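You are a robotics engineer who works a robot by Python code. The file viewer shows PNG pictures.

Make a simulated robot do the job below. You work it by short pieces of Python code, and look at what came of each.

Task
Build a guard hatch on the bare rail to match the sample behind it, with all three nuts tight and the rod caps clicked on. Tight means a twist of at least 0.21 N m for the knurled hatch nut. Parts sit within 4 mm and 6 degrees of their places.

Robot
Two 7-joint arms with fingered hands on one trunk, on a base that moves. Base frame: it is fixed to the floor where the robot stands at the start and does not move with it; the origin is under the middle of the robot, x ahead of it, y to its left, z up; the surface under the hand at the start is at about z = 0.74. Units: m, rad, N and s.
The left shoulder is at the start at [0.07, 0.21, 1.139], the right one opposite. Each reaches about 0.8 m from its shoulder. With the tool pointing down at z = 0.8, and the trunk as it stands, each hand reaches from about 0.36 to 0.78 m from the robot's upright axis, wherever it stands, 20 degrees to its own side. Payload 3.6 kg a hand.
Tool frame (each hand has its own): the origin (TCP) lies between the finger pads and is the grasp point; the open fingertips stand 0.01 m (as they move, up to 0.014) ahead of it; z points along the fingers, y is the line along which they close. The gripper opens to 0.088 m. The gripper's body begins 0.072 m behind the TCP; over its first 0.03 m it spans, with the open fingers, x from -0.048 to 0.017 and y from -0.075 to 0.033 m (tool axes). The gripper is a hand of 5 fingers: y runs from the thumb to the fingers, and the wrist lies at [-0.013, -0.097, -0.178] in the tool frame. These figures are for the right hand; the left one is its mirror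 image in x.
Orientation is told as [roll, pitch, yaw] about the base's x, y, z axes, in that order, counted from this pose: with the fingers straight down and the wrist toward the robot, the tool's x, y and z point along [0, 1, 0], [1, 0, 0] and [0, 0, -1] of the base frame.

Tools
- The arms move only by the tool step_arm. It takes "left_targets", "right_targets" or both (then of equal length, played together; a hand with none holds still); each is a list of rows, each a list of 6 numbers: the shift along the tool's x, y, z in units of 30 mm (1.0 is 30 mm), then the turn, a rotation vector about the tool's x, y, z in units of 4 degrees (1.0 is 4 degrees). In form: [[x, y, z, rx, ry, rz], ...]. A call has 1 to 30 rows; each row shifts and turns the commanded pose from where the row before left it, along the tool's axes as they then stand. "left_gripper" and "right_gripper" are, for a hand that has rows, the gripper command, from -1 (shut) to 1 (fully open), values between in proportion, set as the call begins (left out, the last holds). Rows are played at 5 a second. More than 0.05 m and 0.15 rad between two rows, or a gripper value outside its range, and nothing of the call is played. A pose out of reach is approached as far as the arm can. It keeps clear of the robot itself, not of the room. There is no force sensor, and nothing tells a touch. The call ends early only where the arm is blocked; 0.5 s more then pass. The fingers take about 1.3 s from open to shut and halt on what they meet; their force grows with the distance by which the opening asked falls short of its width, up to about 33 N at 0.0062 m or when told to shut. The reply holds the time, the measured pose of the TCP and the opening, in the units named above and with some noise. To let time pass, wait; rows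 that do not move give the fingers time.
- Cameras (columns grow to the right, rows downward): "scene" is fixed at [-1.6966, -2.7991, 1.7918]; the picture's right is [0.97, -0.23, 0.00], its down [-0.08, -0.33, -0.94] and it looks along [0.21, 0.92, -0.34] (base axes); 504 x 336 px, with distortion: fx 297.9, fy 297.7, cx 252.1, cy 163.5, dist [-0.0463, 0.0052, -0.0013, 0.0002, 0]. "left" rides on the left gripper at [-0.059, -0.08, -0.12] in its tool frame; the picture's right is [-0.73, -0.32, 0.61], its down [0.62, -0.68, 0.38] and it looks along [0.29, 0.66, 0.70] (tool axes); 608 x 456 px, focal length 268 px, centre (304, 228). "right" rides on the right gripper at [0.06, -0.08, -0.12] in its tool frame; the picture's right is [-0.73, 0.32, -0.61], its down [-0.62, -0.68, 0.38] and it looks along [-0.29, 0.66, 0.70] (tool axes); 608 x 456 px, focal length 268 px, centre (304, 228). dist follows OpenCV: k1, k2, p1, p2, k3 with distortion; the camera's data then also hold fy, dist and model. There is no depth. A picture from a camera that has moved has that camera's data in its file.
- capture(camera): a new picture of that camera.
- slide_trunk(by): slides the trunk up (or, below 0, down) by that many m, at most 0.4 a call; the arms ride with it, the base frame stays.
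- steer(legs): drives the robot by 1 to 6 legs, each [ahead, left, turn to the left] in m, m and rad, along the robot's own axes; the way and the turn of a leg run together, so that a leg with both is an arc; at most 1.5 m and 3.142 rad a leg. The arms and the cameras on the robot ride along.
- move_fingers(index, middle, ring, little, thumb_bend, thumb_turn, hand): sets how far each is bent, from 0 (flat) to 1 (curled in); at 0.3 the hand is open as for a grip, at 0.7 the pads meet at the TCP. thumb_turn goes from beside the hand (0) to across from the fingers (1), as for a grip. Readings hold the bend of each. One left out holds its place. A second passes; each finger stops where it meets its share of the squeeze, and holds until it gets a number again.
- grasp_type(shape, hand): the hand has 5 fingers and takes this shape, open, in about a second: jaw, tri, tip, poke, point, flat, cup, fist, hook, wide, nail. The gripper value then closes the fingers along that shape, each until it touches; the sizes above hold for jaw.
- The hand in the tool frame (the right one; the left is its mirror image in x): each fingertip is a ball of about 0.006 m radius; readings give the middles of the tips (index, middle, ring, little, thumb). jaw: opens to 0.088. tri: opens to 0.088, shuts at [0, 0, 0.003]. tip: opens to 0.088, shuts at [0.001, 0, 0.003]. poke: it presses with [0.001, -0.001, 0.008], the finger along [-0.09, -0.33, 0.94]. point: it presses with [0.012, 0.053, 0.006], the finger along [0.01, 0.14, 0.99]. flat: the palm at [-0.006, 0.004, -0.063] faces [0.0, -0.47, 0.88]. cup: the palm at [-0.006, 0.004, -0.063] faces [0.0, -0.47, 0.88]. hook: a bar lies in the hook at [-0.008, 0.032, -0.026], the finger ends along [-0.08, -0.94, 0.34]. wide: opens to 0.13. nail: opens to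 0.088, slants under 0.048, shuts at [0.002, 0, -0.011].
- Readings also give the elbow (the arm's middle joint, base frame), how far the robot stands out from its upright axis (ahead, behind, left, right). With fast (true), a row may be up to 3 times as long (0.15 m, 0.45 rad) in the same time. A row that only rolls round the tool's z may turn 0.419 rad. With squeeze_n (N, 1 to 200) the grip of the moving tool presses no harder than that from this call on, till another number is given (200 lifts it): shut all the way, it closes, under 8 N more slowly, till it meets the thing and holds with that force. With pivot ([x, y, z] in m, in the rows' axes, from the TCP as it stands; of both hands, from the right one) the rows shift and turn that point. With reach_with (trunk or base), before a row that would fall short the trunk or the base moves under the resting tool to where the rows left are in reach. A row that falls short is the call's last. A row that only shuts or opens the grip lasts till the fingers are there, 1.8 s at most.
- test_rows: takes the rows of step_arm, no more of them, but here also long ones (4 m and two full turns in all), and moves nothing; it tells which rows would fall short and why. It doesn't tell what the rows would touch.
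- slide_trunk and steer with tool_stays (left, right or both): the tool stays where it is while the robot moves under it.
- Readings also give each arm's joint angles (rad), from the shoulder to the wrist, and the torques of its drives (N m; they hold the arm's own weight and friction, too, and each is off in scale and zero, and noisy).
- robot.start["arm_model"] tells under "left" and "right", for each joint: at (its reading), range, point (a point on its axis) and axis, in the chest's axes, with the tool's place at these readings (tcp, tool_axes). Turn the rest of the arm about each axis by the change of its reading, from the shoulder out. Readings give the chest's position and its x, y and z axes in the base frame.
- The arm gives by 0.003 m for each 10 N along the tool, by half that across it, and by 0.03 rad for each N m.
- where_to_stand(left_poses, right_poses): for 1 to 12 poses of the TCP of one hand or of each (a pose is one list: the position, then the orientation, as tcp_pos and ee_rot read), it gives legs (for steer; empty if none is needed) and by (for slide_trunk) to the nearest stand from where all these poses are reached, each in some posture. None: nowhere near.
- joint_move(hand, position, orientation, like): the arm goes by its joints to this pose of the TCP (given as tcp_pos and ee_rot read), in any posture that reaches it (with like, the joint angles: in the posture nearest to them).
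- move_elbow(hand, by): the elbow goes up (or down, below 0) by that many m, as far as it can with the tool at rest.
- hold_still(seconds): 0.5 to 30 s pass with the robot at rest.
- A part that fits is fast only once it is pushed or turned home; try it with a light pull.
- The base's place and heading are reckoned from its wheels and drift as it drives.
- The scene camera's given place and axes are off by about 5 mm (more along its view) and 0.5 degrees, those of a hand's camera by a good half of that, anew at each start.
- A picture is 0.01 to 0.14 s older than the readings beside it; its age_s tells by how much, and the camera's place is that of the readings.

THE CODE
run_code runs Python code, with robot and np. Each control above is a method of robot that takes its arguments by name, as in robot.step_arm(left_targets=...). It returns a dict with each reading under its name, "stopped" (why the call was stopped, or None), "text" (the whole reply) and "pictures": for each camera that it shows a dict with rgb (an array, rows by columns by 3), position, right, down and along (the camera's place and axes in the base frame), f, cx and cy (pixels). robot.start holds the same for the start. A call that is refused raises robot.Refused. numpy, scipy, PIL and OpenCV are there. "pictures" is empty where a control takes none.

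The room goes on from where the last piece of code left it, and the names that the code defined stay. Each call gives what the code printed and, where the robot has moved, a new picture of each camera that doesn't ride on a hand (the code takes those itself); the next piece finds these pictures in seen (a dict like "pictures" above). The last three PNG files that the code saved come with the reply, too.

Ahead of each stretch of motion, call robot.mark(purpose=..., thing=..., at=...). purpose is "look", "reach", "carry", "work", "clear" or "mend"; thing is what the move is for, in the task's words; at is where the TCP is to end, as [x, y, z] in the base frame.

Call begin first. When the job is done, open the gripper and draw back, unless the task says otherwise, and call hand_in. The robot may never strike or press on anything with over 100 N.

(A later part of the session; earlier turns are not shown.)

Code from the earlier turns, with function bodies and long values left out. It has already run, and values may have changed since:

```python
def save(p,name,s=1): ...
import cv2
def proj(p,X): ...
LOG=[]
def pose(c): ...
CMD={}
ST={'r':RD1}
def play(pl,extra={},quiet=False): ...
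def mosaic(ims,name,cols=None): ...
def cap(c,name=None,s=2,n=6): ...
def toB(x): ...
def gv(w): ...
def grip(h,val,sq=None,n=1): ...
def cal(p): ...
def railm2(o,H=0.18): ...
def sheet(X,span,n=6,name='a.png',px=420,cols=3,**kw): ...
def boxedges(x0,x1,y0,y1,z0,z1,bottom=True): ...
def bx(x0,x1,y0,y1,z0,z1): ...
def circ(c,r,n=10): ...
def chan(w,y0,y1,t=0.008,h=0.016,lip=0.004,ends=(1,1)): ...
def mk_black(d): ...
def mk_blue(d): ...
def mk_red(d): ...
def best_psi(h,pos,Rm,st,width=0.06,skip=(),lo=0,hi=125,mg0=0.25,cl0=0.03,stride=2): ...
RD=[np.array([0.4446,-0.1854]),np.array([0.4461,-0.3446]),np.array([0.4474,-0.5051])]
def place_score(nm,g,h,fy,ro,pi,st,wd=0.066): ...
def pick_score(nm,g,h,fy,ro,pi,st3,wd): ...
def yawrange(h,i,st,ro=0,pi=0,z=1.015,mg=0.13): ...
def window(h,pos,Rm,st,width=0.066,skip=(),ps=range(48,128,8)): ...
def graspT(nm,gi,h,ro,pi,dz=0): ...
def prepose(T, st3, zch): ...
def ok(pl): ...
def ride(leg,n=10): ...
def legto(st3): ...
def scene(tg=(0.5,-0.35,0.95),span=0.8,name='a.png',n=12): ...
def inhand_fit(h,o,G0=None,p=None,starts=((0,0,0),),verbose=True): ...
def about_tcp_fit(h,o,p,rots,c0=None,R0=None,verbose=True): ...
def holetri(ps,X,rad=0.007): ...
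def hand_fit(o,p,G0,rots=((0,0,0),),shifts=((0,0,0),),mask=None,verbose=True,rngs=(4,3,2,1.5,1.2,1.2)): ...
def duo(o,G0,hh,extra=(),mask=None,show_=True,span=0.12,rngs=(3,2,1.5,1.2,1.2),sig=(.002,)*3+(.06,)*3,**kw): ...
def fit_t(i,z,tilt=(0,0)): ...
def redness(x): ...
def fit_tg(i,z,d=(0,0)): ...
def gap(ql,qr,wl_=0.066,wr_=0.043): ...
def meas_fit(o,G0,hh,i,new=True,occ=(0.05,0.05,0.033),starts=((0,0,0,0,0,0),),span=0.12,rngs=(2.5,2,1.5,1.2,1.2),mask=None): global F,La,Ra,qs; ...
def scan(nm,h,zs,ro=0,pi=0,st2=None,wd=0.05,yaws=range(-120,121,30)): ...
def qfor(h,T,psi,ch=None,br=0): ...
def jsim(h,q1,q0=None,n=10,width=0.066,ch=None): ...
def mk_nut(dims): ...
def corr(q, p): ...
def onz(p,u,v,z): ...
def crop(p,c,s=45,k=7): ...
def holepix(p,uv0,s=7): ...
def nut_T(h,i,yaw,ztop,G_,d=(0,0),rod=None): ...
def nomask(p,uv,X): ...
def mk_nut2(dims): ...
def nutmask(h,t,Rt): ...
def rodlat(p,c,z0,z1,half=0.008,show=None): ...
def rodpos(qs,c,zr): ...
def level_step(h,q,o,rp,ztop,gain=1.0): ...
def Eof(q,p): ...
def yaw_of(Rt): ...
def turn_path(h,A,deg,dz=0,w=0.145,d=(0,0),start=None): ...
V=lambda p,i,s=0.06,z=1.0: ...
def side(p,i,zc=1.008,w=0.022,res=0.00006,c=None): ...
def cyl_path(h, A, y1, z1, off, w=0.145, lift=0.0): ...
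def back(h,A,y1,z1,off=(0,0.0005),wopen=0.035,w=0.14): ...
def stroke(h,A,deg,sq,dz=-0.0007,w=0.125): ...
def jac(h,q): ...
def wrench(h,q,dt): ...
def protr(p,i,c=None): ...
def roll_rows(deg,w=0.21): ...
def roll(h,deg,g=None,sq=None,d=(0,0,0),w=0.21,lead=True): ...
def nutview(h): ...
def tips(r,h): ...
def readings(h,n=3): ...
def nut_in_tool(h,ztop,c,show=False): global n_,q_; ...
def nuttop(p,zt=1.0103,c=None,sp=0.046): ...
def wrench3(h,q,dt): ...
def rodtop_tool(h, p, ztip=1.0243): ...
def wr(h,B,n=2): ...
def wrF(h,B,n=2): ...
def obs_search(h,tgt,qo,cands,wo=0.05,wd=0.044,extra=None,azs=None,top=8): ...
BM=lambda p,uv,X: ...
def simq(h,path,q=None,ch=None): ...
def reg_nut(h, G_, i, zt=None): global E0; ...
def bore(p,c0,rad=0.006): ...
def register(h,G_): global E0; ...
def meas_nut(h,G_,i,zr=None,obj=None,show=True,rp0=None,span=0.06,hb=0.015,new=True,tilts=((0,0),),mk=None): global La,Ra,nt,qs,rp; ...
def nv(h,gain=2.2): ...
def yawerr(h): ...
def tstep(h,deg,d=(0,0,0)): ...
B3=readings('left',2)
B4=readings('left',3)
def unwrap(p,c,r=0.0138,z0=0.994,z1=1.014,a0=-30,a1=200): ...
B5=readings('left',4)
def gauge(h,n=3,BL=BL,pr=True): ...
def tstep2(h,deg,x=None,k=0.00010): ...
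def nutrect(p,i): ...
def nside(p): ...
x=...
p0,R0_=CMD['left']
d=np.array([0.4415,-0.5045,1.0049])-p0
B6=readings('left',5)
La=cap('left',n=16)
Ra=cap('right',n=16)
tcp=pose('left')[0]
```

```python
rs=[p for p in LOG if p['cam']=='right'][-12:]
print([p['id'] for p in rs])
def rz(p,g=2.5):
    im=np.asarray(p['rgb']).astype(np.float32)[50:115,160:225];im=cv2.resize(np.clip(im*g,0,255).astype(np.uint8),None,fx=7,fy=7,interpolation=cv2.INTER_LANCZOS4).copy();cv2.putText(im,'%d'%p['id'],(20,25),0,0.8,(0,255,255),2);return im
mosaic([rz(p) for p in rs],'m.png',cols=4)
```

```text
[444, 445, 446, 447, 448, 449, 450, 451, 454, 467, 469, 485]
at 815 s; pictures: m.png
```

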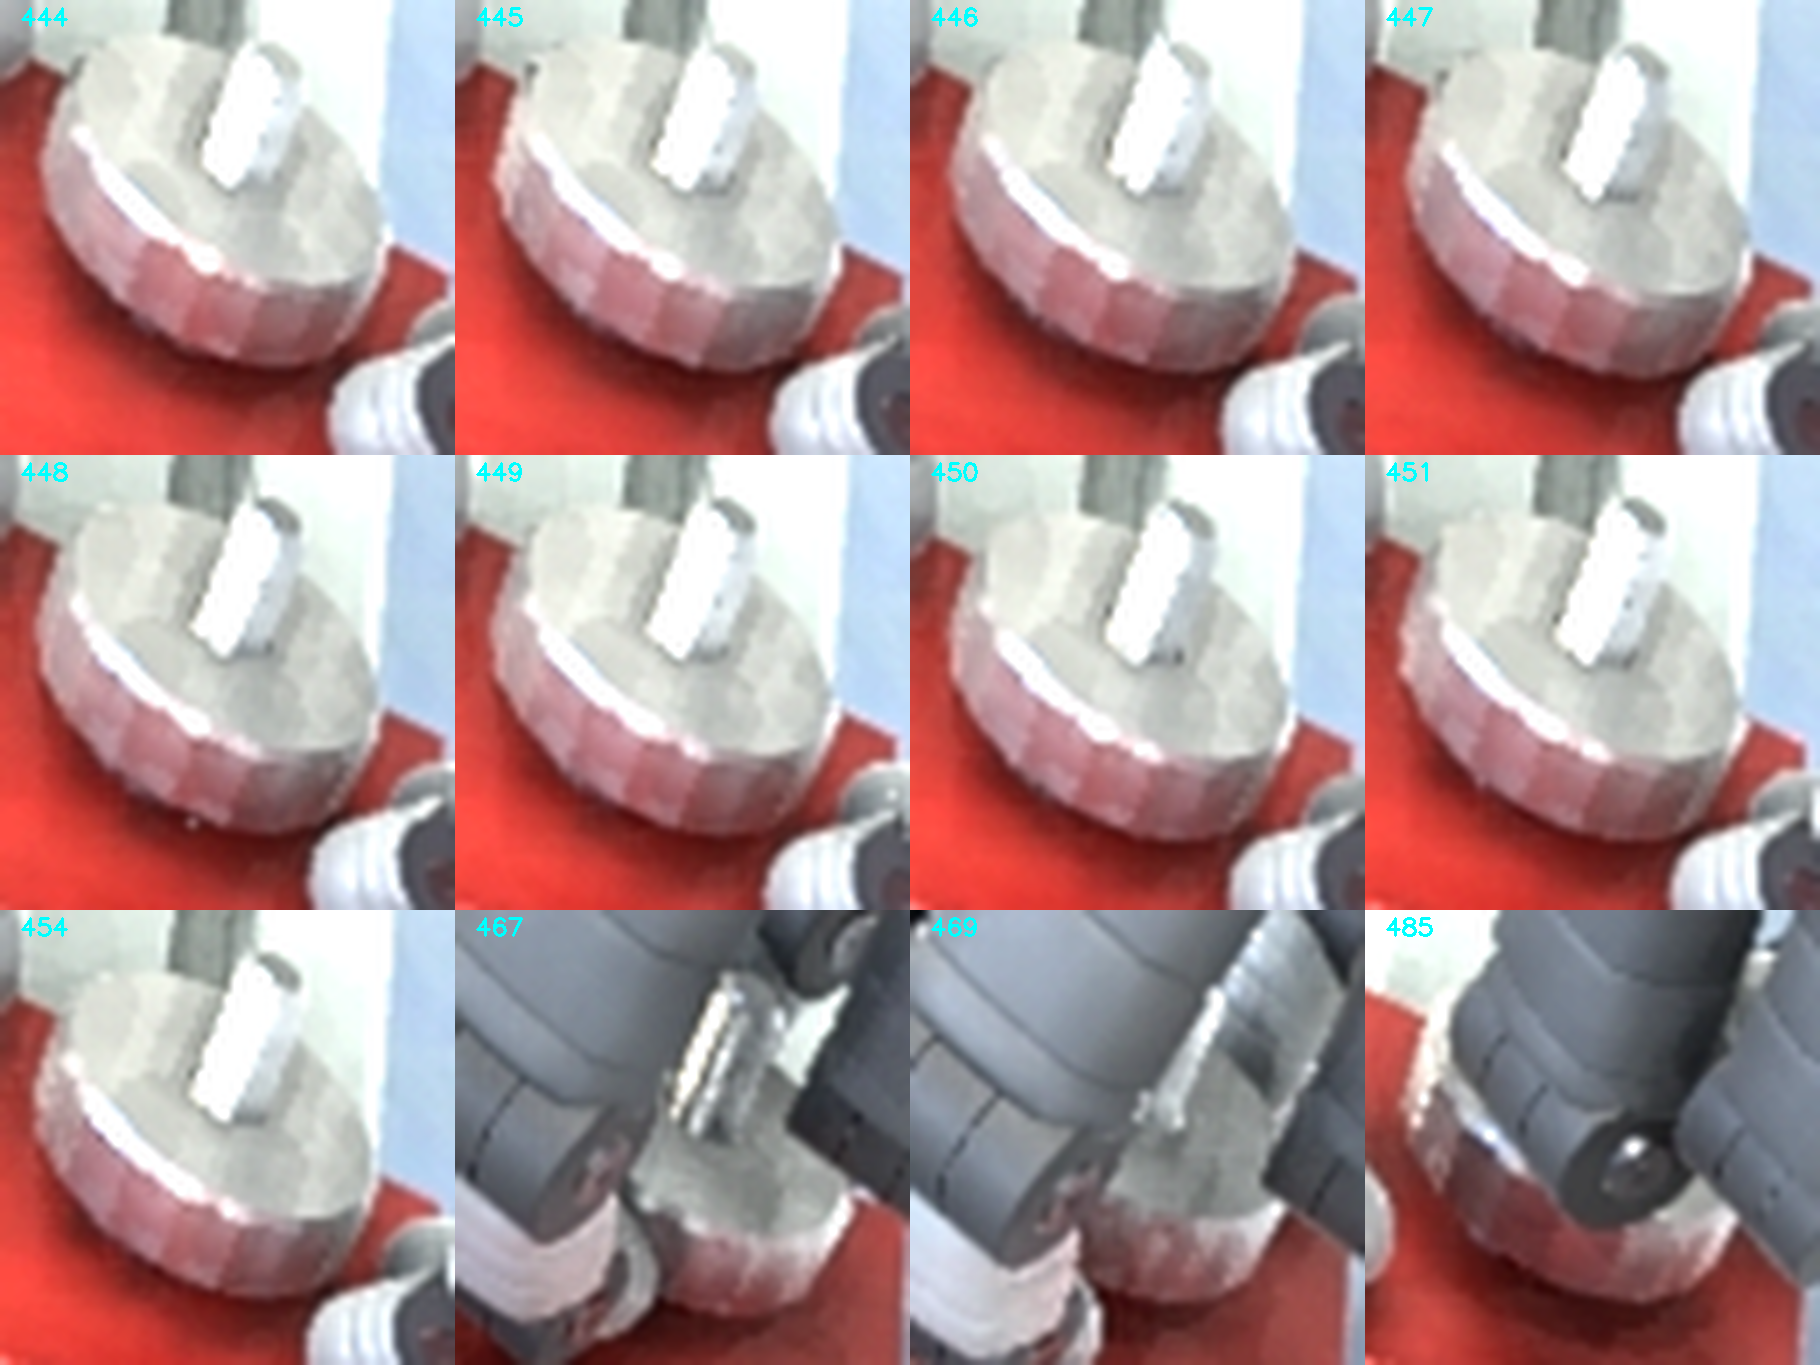

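```python
robot.mark(purpose='work',thing='knurled hatch nut on the right rod',at=toB([0.4415,-0.5045,1.0049]))
r=roll('left',124,lead=False)
B7=readings('left',4);print(yaw_of(CMD['left'][1]),B7[0].round(3),B7[1].round(1))
La=cap('left',n=10);Ra=cap('right',n=16);tcp=pose('left')[0];print(tcp)
mosaic([rz(LOG[450]),rz(LOG[451]),rz(LOG[454]),rz(Ra),nv('left',1.5),side(La,2,zc=1.012,c=tcp,res=0.00008)],'m.png',cols=3)
print([ (p['id'],p['cam']) for p in LOG[440:467]])
```

```text
left [ 0.4451 -0.5029  1.0062]  err mm [3.6 1.6 1.3] deg [ 0.12 -0.03  0.39] w 0.0394 q [ 0.58  0.12 -1.57  1.95  0.08 -1.41  0.95] tq [ 5.8 -2.7  2.6  2.8 -0.2  0.2 -0.1]
t 818.3 stopped None chest [ 0.1368 -0.458   1.3998]
-25.00000000000002 [ 6.365 -2.552  2.675  2.985 -0.153  0.325 -0.09 ] [[ -7.3  25.    2.9]
 [  8.4  24.2   3.3]
 [ 20.6  -4.8 -46.8]
 [ 31.   -6.4 -52.3]
 [  0.1 -25.9   2.1]]
[ 0.4451 -0.503   1.0062]
[(440, 'left'), (441, 'right'), (442, 'right'), (443, 'right'), (444, 'right'), (445, 'right'), (446, 'right'), (447, 'right'), (448, 'right'), (449, 'right'), (450, 'right'), (451, 'right'), (452, 'left'), (453, 'left'), (454, 'right'), (455, 'left'), (456, 'left'), (457, 'left'), (458, 'left'), (459, 'left'), (460, 'left'), (461, 'left'), (462, 'left'), (463, 'left'), (464, 'left'), (465, 'left'), (466, 'left')]
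at 820 s; pictures: scene, m.png
```

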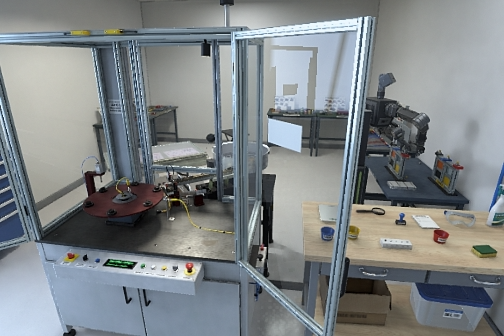

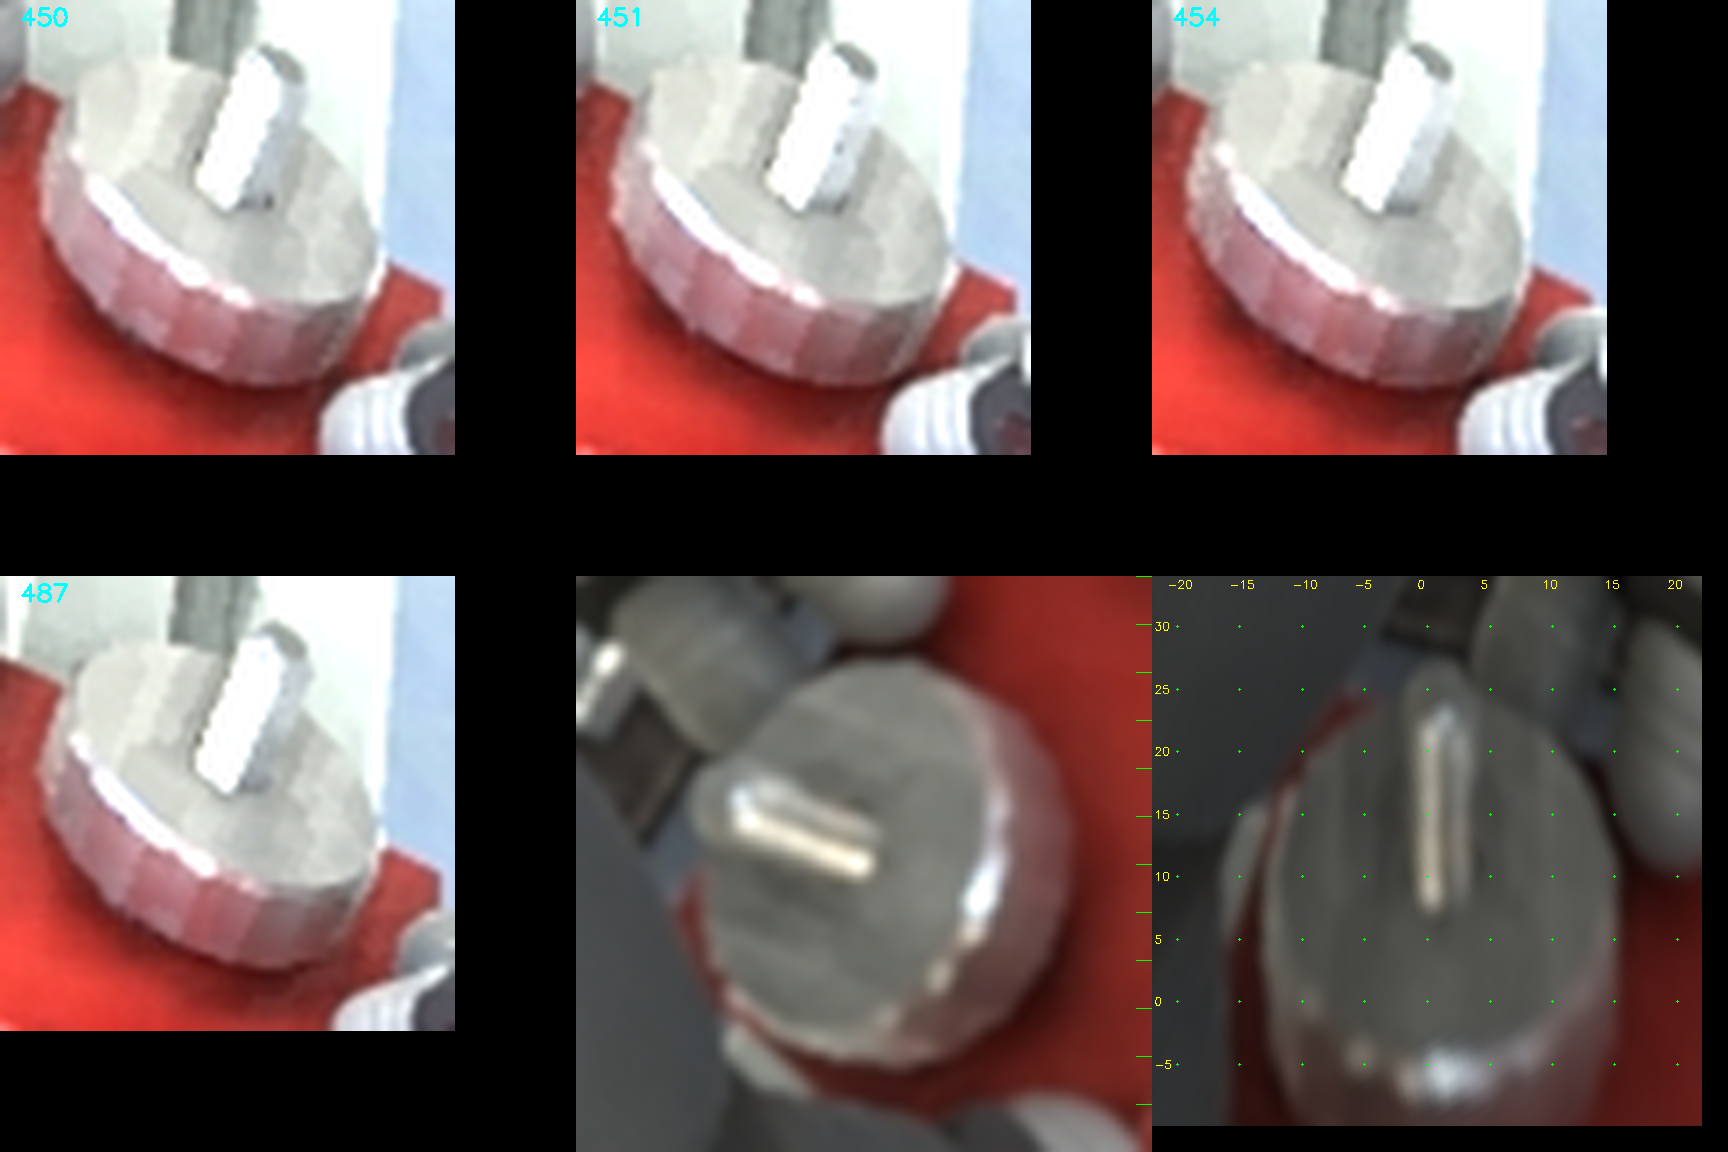

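```python
from scipy.ndimage import map_coordinates,gaussian_filter
from scipy.optimize import least_squares
def shiftfit(A,B,M,dirs=None):
    # B(x+s)~a*A(x)+b on mask M, per channel
    yy,xx=np.nonzero(M);A=gaussian_filter(A.astype(float),(0.7,0.7,0));B=gaussian_filter(B.astype(float),(0.7,0.7,0));a=A[yy,xx]
    def f(s):
        b=np.stack([map_coordinates(B[...,c],[yy+s[1],xx+s[0]],order=3) for c in range(3)],-1);k=(a*b).sum(0)/(b*b).sum(0);return (b*k-a).ravel()
    return least_squares(f,[0,0],loss='soft_l1',f_scale=3,diff_step=None,x_scale=1,jac='3-point').x
ref=LOG[454];H,W_=456,608
def pm(pts,off=(160,50),s=7):
    M=np.zeros((H,W_),np.uint8);cv2.fillPoly(M,[np.round(np.array(pts)/s+off).astype(np.int32)],1);return M>0
Mn=pm([(20,190),(55,190),(90,260),(160,330),(260,365),(310,355),(310,400),(250,405),(140,360),(60,280)])   # lower outline of the nut
Mt=pm([(60,70),(150,40),(165,80),(90,100)])|pm([(340,150),(370,150),(385,230),(360,230)])
Ms=np.zeros((H,W_),bool);Ms[118:190,122:230]=True;Mr=pm([(235,25),(310,35),(320,100),(235,85)])
ids=[441,442,443,444,445,446,447,448,449,450,451,454,487]
P=cal(ref);c0=np.r_[RD[2],1.005];dz=proj(P,c0+[0,0,0.001])-proj(P,c0);print('px per mm',dz)
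def height(p):
    s0=shiftfit(ref['rgb'],p['rgb'],Ms);s1=shiftfit(ref['rgb'],p['rgb'],Mn);s2=shiftfit(ref['rgb'],p['rgb'],Mr)
    print(p['id'],'static',s0.round(2),'rod',s2.round(2),'nut',s1.round(2),'dz mm %.2f / %.2f'%((s1-s0)@dz/(dz@dz),(s1-s2)@dz/(dz@dz)))
for i in ids: height(LOG[i])
```

```text
px per mm [ 0.4719 -1.1722]
441 static [-2.93  1.26] rod [-0.68 -0.52] nut [ 0.89 -5.1 ] dz mm 5.80 / 3.83
442 static [-3.3   0.94] rod [-0.87 -0.79] nut [ 0.8  -4.66] dz mm 5.32 / 3.34
443 static [-1.41  2.01] rod [0.61 0.59] nut [ 2.41 -2.64] dz mm 4.55 / 2.91
444 static [-2.19  1.48] rod [-0.14 -0.28] nut [ 1.46 -3.09] dz mm 4.44 / 2.54
445 static [-1.22  1.57] rod [-0.18 -0.18] nut [ 1.39 -2.6 ] dz mm 3.83 / 2.24
446 static [-0.91  1.4 ] rod [-0.08 -0.47] nut [ 1.11 -2.25] dz mm 3.28 / 1.66
447 static [-0.56  1.36] rod [0.2  0.32] nut [ 1.31 -1.6 ] dz mm 2.73 / 1.74
448 static [-0.88  0.72] rod [-0.2  -0.13] nut [ 0.4  -1.57] dz mm 2.06 / 1.24
449 static [-0.61  0.23] rod [-0.15 -0.12] nut [ 0.33 -1.21] dz mm 1.33 / 0.95
450 static [-0.03  0.23] rod [0.26 0.4 ] nut [ 0.62 -0.57] dz mm 0.77 / 0.82
451 static [-0.14 -0.22] rod [-0.07 -0.05] nut [-0.07 -0.6 ] dz mm 0.30 / 0.41
454 static [0. 0.] rod [0. 0.] nut [0. 0.] dz mm 0.00 / 0.00
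487 static [0.31 0.29] rod [0.47 0.62] nut [1.1  0.81] dz mm -0.14 / 0.05
at 820 s; pictures: none, as the robot has not moved
```

```python
def band(p,c,zt,r=0.0138,a0=-150,a1=20,z=(-0.0075,-0.001),da=0.25):
    A=np.radians(np.arange(a0,a1,da));Z=zt+np.arange(z[1],z[0],-0.0001)
    Pt=np.stack([c[0]+r*np.cos(A)[None]+0*Z[:,None],c[1]+r*np.sin(A)[None]+0*Z[:,None],Z[:,None]+0*A[None]],-1);uv=proj(p,Pt).astype(np.float32)
    return cv2.remap(np.asarray(p['rgb']).astype(np.float32),uv[...,0],uv[...,1],cv2.INTER_CUBIC),np.degrees(A)
P=cal(LOG[487]);print(P['position'],np.degrees(np.arctan2(*(P['position'][:2]-np.array(RD[2]))[::-1])))
def drawnut(p,c,zt,k=0.008,r=0.0138,off=(160,50)):
    im=rz(p);A=np.linspace(0,2*np.pi,49)
    for z,rr in((zt,r),(zt-k,r),(1.024,0.003),(zt,0.003)):
        uv=(proj(p,np.c_[c[0]+rr*np.cos(A),c[1]+rr*np.sin(A),z+0*A])-off+0.5)*7
        for q in uv: cv2.circle(im,(int(q[0]),int(q[1])),1,(0,160,0),-1)
    return cv2.resize(im,None,fx=2,fy=2)
mosaic([drawnut(P,RD[2],1.0103)],'m.png')
```

```text
[ 0.4228 -0.6684  1.1345] -98.5713832541053
at 820 s; pictures: m.png
```

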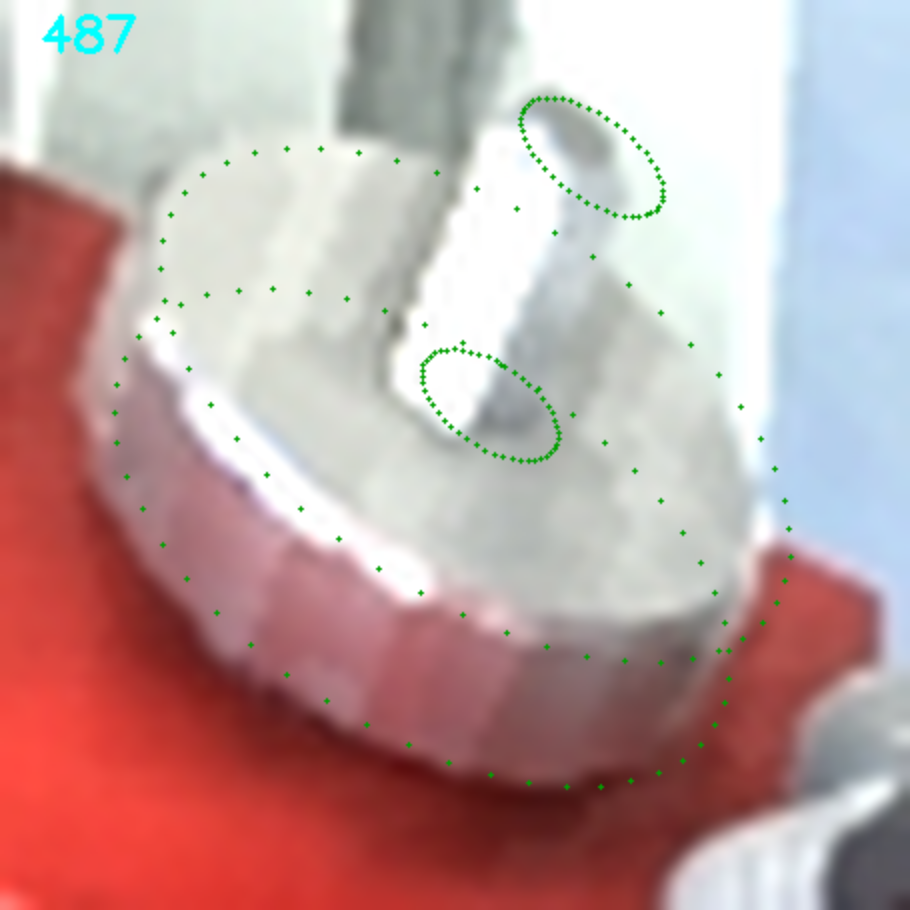

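```python
PR=cal(LOG[487])
def facets(p,dz=0.0,P0=None,c=None,off=(-1.85,-1.25),a0=-165,a1=-35,M=None):
    P0=P0 or PR;c=RD[2] if c is None else c;M=Ms if M is None else M
    s=shiftfit(P0['rgb'],p['rgb'],M)
    A=np.radians(np.arange(a0,a1,0.2));Z=1.0103+dz+np.arange(0.001,-0.011,-0.00012);r=0.0138
    Pt=np.stack([c[0]+r*np.cos(A)[None]+0*Z[:,None],c[1]+r*np.sin(A)[None]+0*Z[:,None],Z[:,None]+0*A[None]],-1);uv=(proj(P0,Pt)+np.array(off)+s).astype(np.float32)
    im=cv2.remap(np.asarray(p['rgb']).astype(np.float32),uv[...,0],uv[...,1],cv2.INTER_CUBIC)
    pr=im[25:75].mean(0);g=np.linalg.norm(np.gradient(gaussian_filter(pr,(4,0)),axis=0),axis=1)**2;a=np.degrees(A);w=np.hanning(len(a))
    z=(g*w*np.exp(1j*16*A)).sum()/(g*w).sum();ph=np.degrees(np.angle(z))/16%22.5
    o=np.clip(im*2.5,0,255).astype(np.uint8).copy()
    for k in range(-9,0):
        xx=int((ph+22.5*k-a0)/0.2);cv2.line(o,(xx,88),(xx,99),(0,255,0),1)
    cv2.putText(o,'%d %.1f'%(p['id'],ph),(5,14),0,0.5,(0,0,255),1);print(p['id'],'shift',s.round(2),'phase %.1f conf %.2f'%(ph,abs(z)));return o,ph
mosaic([facets(LOG[i],dz)[0] for i,dz in((449,.001),(450,.0007),(451,.0004),(454,0),(487,0))],'m.png',cols=1)
```

```text
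449 shift [-0.97 -0.1 ] phase 14.0 conf 0.72
450 shift [-0.37 -0.07] phase 12.1 conf 0.72
451 shift [-0.48 -0.52] phase 10.6 conf 0.66
454 shift [-0.32 -0.29] phase 11.2 conf 0.61
487 shift [0. 0.] phase 18.4 conf 0.68
at 820 s; pictures: m.png
```

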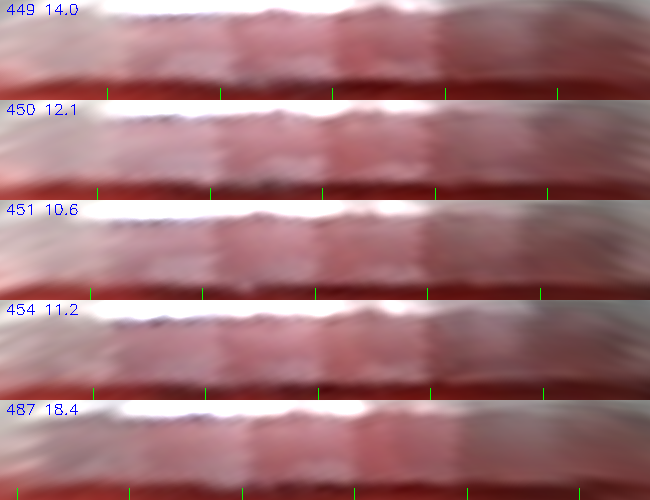

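```python
def ye(h,n=24): return np.mean([yawerr(h) for i in range(n)])
y7=ye('left');print('open yaw err %.2f'%y7,np.std([yawerr('left') for i in range(12)]))
BL={'y':[-149,-117,-103,-95,-25],'t':[B6[0],B4[0],B3[0],B5[0],B7[0]]}
robot.mark(purpose='work',thing='knurled hatch nut on the right rod',at=toB([0.4415,-0.5045,1.0049]))
r=grip('left',-1,sq=200);print('grip yaw err %.2f'%ye('left'));R1=cap('right');L1=cap('left');n1=nv('left',1.5) if False else None
x,T=gauge('left',1,BL)
r=roll('left',-26,lead=False);print('twist yaw err %.2f'%ye('left'));x,T=gauge('left',1,BL)
Ra=cap('right');La=cap('left')
mosaic([rz(R1),rz(Ra),nv('left',1.5),facets(R1)[0],facets(Ra)[0]],'m.png',cols=3)
```

```text
open yaw err 0.32 0.0
left [ 0.4448 -0.5031  1.0061]  err mm [3.3 1.4 1.2] deg [ 0.17 -0.01  0.31] w 0.0228 q [ 0.58  0.12 -1.57  1.95  0.08 -1.41  0.95] tq [ 6.6 -2.3  3.2  2.7 -0.3  0.3 -0.1]
t 821.2 stopped None chest [ 0.1368 -0.4579  1.3998]
[[-0.0075, 0.016, 0.0027], [0.0084, 0.0168, 0.0029], [0.021, -0.0052, -0.0483], [0.0298, -0.0068, -0.053], [-0.0011, -0.016, 0.0017]] [0.61, 0.6, 0.96, 0.97, 0.6, 1.0]
grip yaw err 0.31
yaw -25 Ftool [0.5 0.9 0.3] Mz -0.021 dt wrist [-0.18 -0.01  0.01] tips x [-7.5  8.4 -1.1] y [ 16.   16.8 -16. ] windup 1.6 yawerr 0.31
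left [ 0.4459 -0.5042  1.0058]  err mm [4.4 0.3 0.9] deg [-0.08 -0.33  0.64] w 0.016 q [ 0.75  0.2  -1.61  1.94  0.4  -1.12  0.59] tq [ 7.3 -1.9  2.8  3.6  0.5  0.8 -0.2]
t 822.6 stopped None chest [ 0.1366 -0.4568  1.401 ]
twist yaw err 0.64
yaw -51 Ftool [-2.2 -1.1 -1.2] Mz 0.214 dt wrist [ 0.48  0.32 -0.1 ] tips x [-7.7  5.2 -7.7] y [ 14.   16.4 -14.6] windup 6.5 yawerr 0.64
488 shift [0.03 0.06] phase 20.1 conf 0.64
490 shift [-0.59 -0.11] phase 0.3 conf 0.15
at 823 s; pictures: scene, m.png
```

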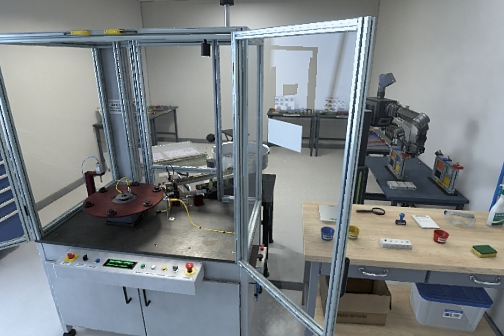

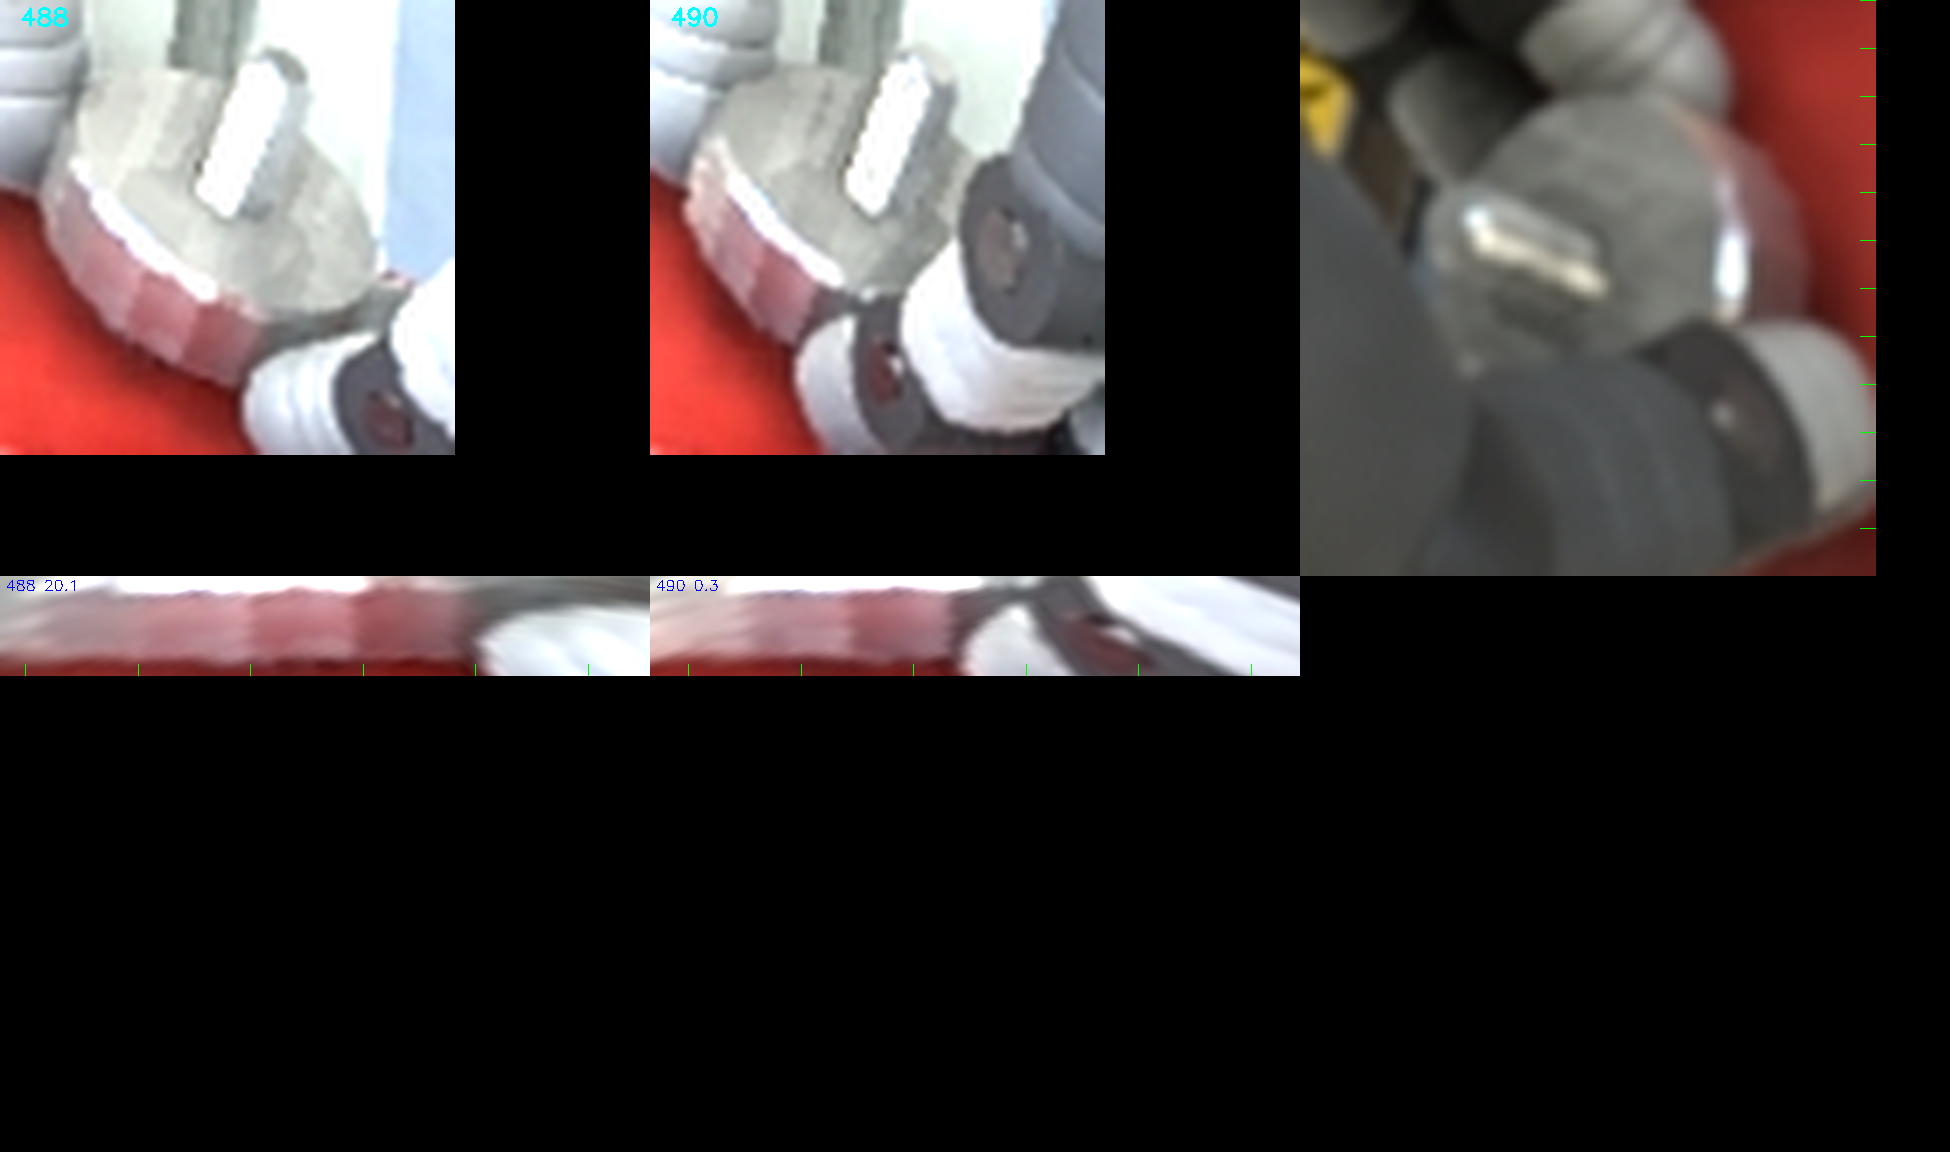

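```python
R2=Ra
r=roll('left',-12,lead=False);x,T=gauge('left',1,BL)
Ra=cap('right');La=cap('left')
x,T=gauge('left',3,BL);R3=cap('right')
mosaic([rz(R2),rz(Ra),nv('left',1.5),facets(R2)[0],facets(Ra)[0],facets(R3)[0]],'m.png',cols=3)
```

```text
left [ 0.4398 -0.5088  1.0051]  err mm [-1.7 -4.3  0.2] deg [-0.23 -0.05  0.41] w 0.0173 q [ 0.83  0.2  -1.65  1.91  0.59 -0.99  0.38] tq [13.   1.8  5.9  0.6 -1.  -0.2 -0.4]
t 823.7 stopped None chest [ 0.1342 -0.46    1.4005]
yaw -63 Ftool [ 7.4 -4.1 -4.2] Mz 0.050 dt wrist [-1.09 -0.76 -0.28] tips x [-4.4  8.1 -4.8] y [ 10.4  16.5 -11.9] windup 6.6 yawerr 0.41
yaw -63 Ftool [ 8.7 -5.7 -4.7] Mz 0.007 dt wrist [-1.27 -1.12 -0.3 ] tips x [-4.4  8.1 -4.8] y [ 10.4  16.5 -11.9] windup 6.6 yawerr 0.36
490 shift [-0.59 -0.11] phase 0.3 conf 0.15
492 shift [ 2.25 -1.49] phase 1.9 conf 0.25
494 shift [ 1.64 -0.33] phase 2.3 conf 0.12
at 825 s; pictures: scene, m.png
```

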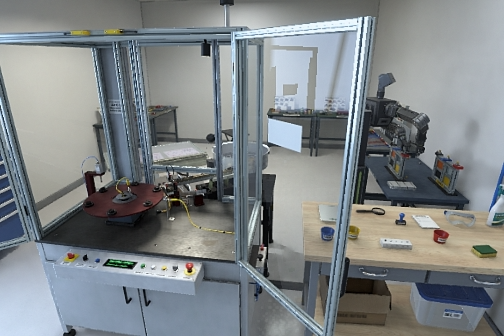

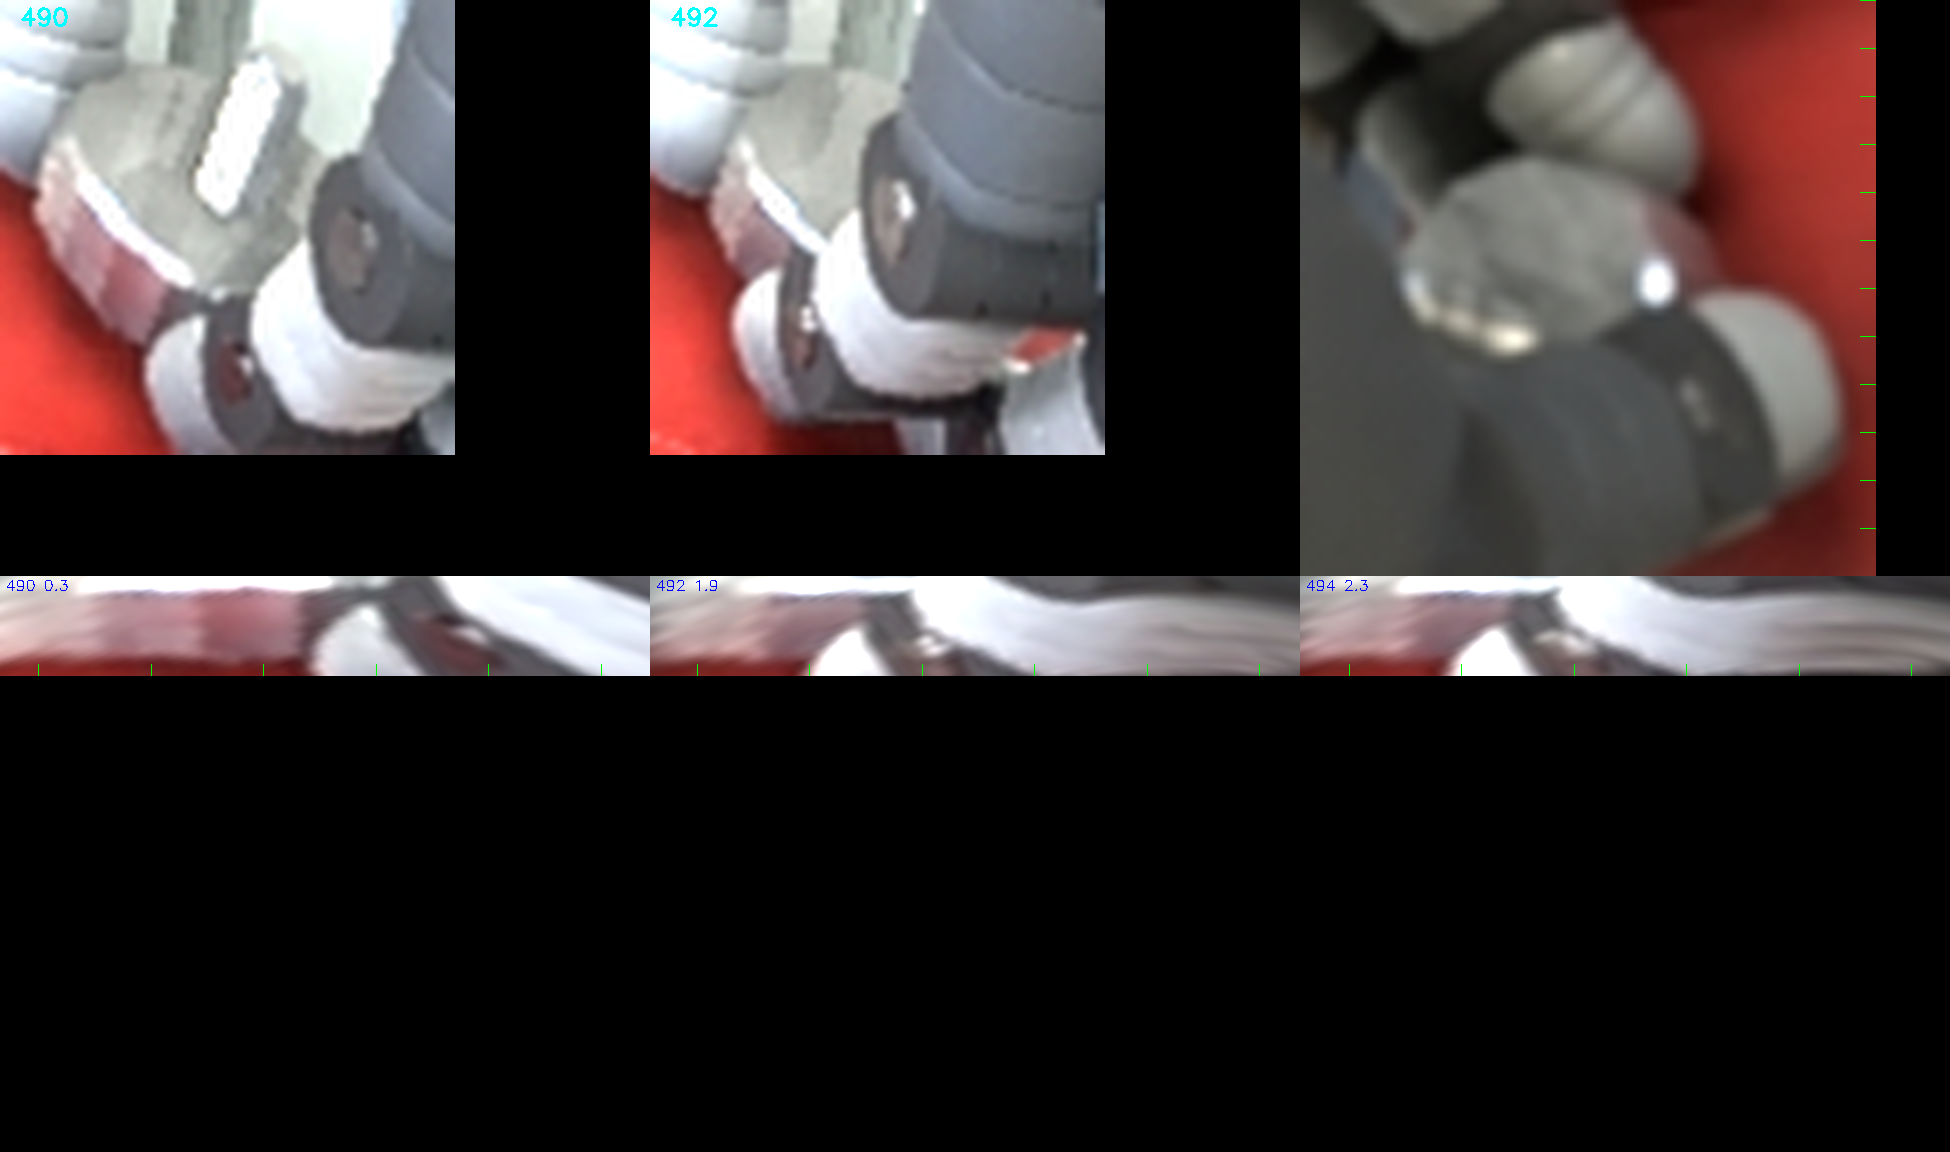

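```python
robot.mark(purpose='work',thing='knurled hatch nut on the right rod',at=toB([0.4415,-0.5045,1.0049]))
r=roll('left',38,g=gv(0.036));y7=yawerr('left')
R0p=cap('right',n=10);f0=facets(R0p);La=cap('left');n0=nv('left',1.5)
r=roll('left',-32,g=-1,sq=200,w=0.3);x,T=gauge('left',1,BL)
Ra=cap('right');La=cap('left')
mosaic([rz(R0p),rz(Ra),nv('left',1.5),f0[0],facets(Ra)[0],n0],'m.png',cols=3)
```

```text
left [ 0.4451 -0.5042  1.0067]  err mm [3.6 0.3 1.8] deg [ 0.03 -0.34  0.27] w 0.0372 q [ 0.58  0.12 -1.56  1.96  0.07 -1.4   0.95] tq [ 6.2 -3.   2.8  3.3 -0.2  0.3 -0. ]
t 827.4 stopped None chest [ 0.1366 -0.4571  1.3996]
495 shift [-0.16  0.08] phase 8.1 conf 0.60
left [ 0.4455 -0.505   1.0062]  err mm [ 4.  -0.5  1.3] deg [ 0.05 -0.52  0.78] w 0.0141 q [ 0.79  0.2  -1.63  1.93  0.48 -1.05  0.49] tq [ 8.9 -0.6  3.9  2.6  0.   0.2 -0.2]
t 829.6 stopped None chest [ 0.1367 -0.4576  1.3999]
yaw -57 Ftool [ 1.  -3.3 -2.6] Mz 0.057 dt wrist [ 0.03 -0.33 -0.09] tips x [-8.   8.9 -6.3] y [ 13.9  14.2 -15.4] windup 6.8 yawerr 0.78
497 shift [ 0.66 -0.27] phase 3.6 conf 0.19
at 830 s; pictures: scene, m.png
```

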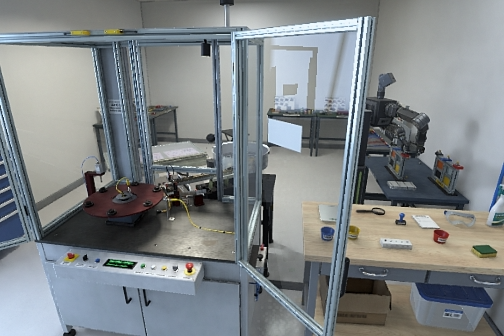

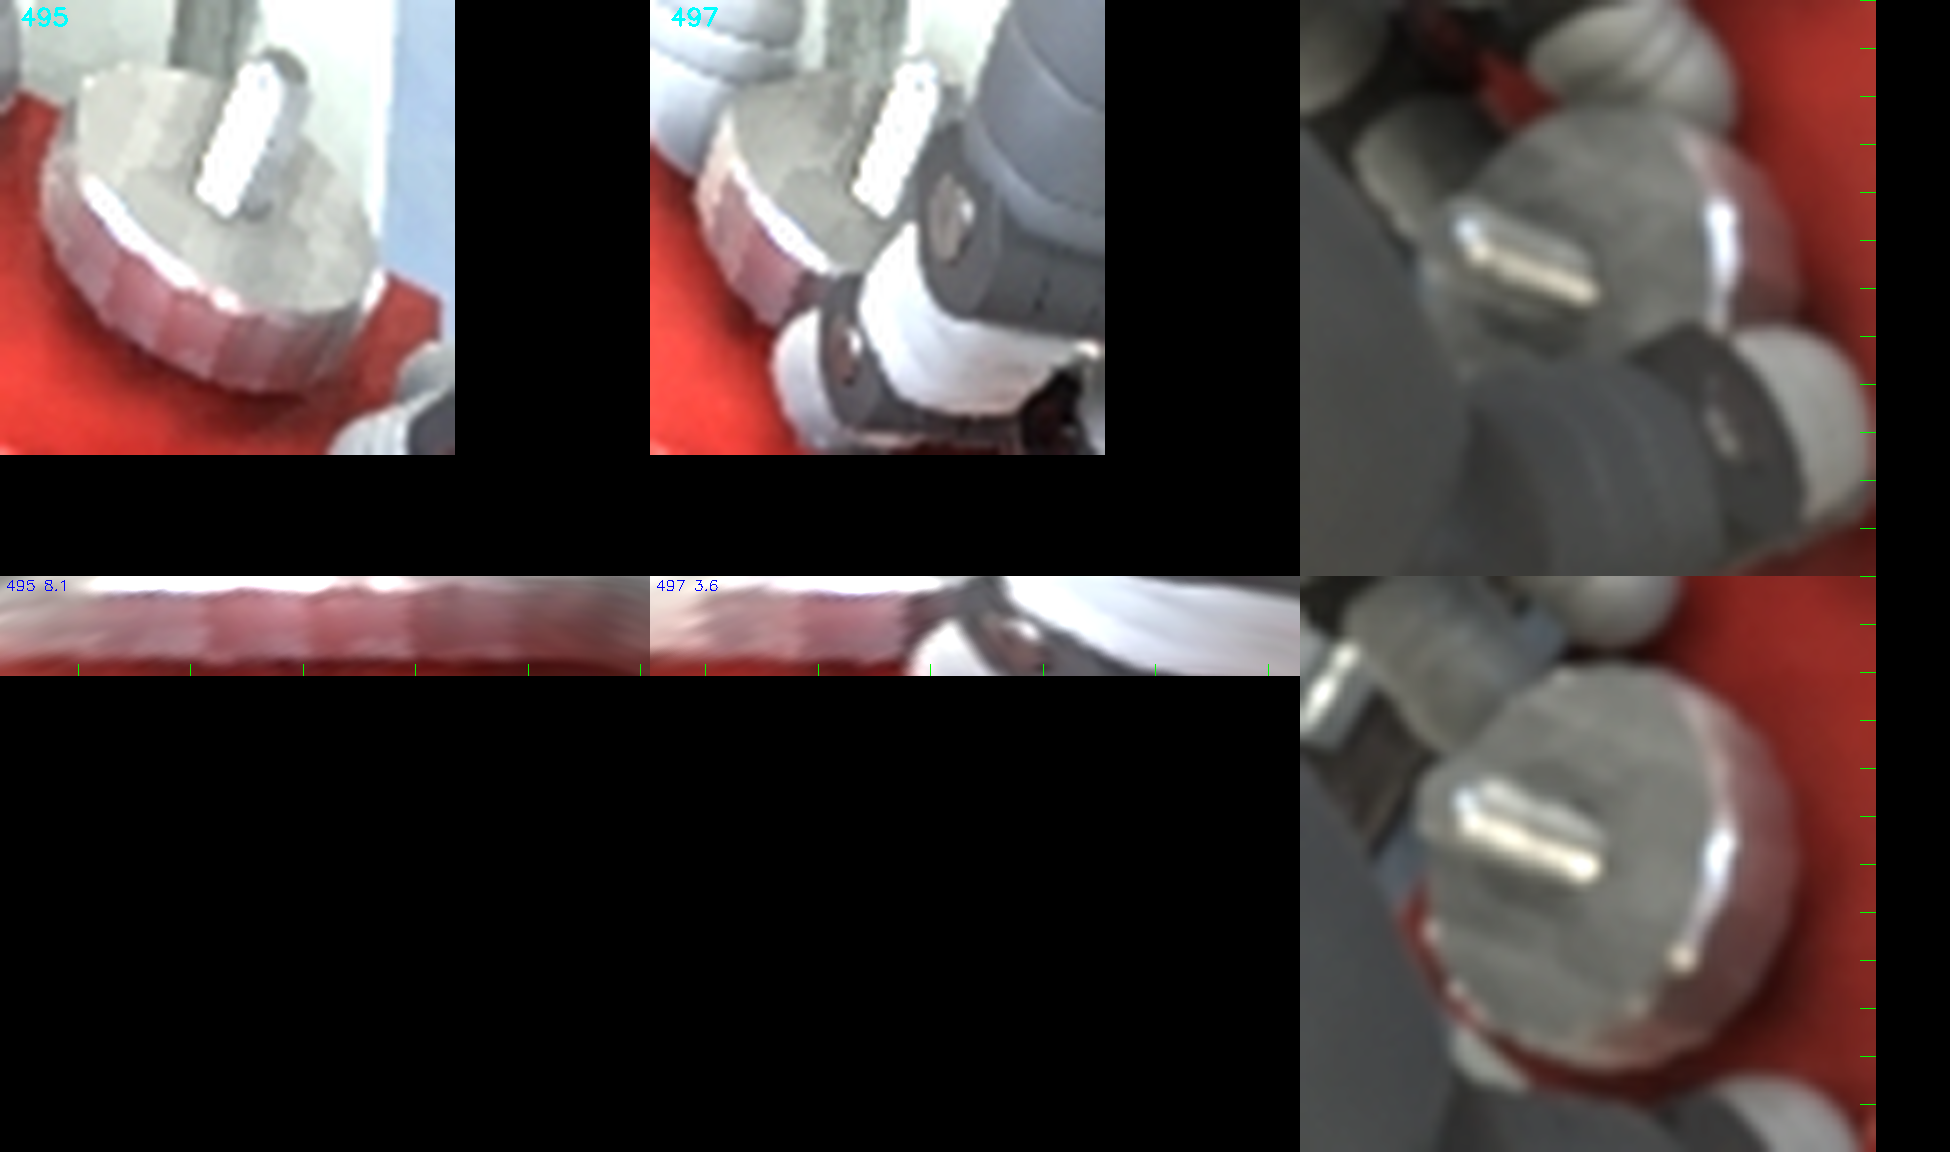

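```python
def loadlog(h,n=3):
    for i in range(n):
        r=robot.hold_still(seconds=0.5);ST['r']=r;print('   tq567',r[h+'_joint torques'][4:],'yawerr %.2f'%yawerr(h),tips(r,h))
loadlog('left',2)
def stroke3(deg=32,w=0.3,sq=200,back=32):
    global Ra,La
    r=roll('left',back,g=gv(0.036));y7=yawerr('left')
    R0p=cap('right',n=10);f0=facets(R0p)
    r=roll('left',-deg,g=-1,sq=sq,w=w);x,T=gauge('left',1,BL);print('open yawerr %.2f'%y7)
    Ra=cap('right');La=cap('left');loadlog('left',2)
    mosaic([rz(R0p),rz(Ra),cv2.resize(nv('left',1.5),(455,455)),f0[0],facets(Ra)[0]],'m.png',cols=3)
stroke3()
```

```text
tq567 [-0.32, -0.11, -0.21] yawerr 0.66 fingers x 0.9 thumb x -3.7  y 13.5 14.8 -15.4
   tq567 [-0.66, -0.3, -0.27] yawerr 0.64 fingers x 1.9 thumb x -2.6  y 13.5 15.4 -14.7
left [ 0.4459 -0.5042  1.0064]  err mm [4.4 0.3 1.5] deg [ 0.13 -0.28  0.19] w 0.037 q [ 0.59  0.12 -1.56  1.95  0.08 -1.41  0.95] tq [ 6.  -2.9  2.6  3.  -0.2  0.3 -0. ]
t 833.2 stopped None chest [ 0.1361 -0.4572  1.401 ]
499 shift [-0.43 -0.39] phase 13.7 conf 0.73
left [ 0.4464 -0.5093  1.0073]  err mm [ 4.9 -4.8  2.4] deg [-0.01 -0.41  0.07] w 0.0077 q [ 0.8   0.2  -1.63  1.93  0.49 -1.05  0.49] tq [ 8.5  6.4  1.8  1.6  0.4 -3.8 -0.3]
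t 835.4 stopped None chest [ 0.1402 -0.463   1.3996]
yaw -57 Ftool [  7.1 -26.   -6.6] Mz -0.286 dt wrist [ 0.43 -4.3  -0.21] tips x [ -5.8   8.9 -11.4] y [ 8.   9.5 10.8] windup 13.0 yawerr 0.07
open yawerr 0.19
   tq567 [0.86, -4.3, -0.22] yawerr 0.10 fingers x 0.1 thumb x -12.2  y 7.5 8.5 10.2
   tq567 [0.98, -4.32, -0.22] yawerr 0.11 fingers x 0.1 thumb x -12.2  y 7.5 8.5 10.2
500 shift [-1.22 -3.77] phase 15.9 conf 0.30
at 837 s; pictures: scene, m.png
```

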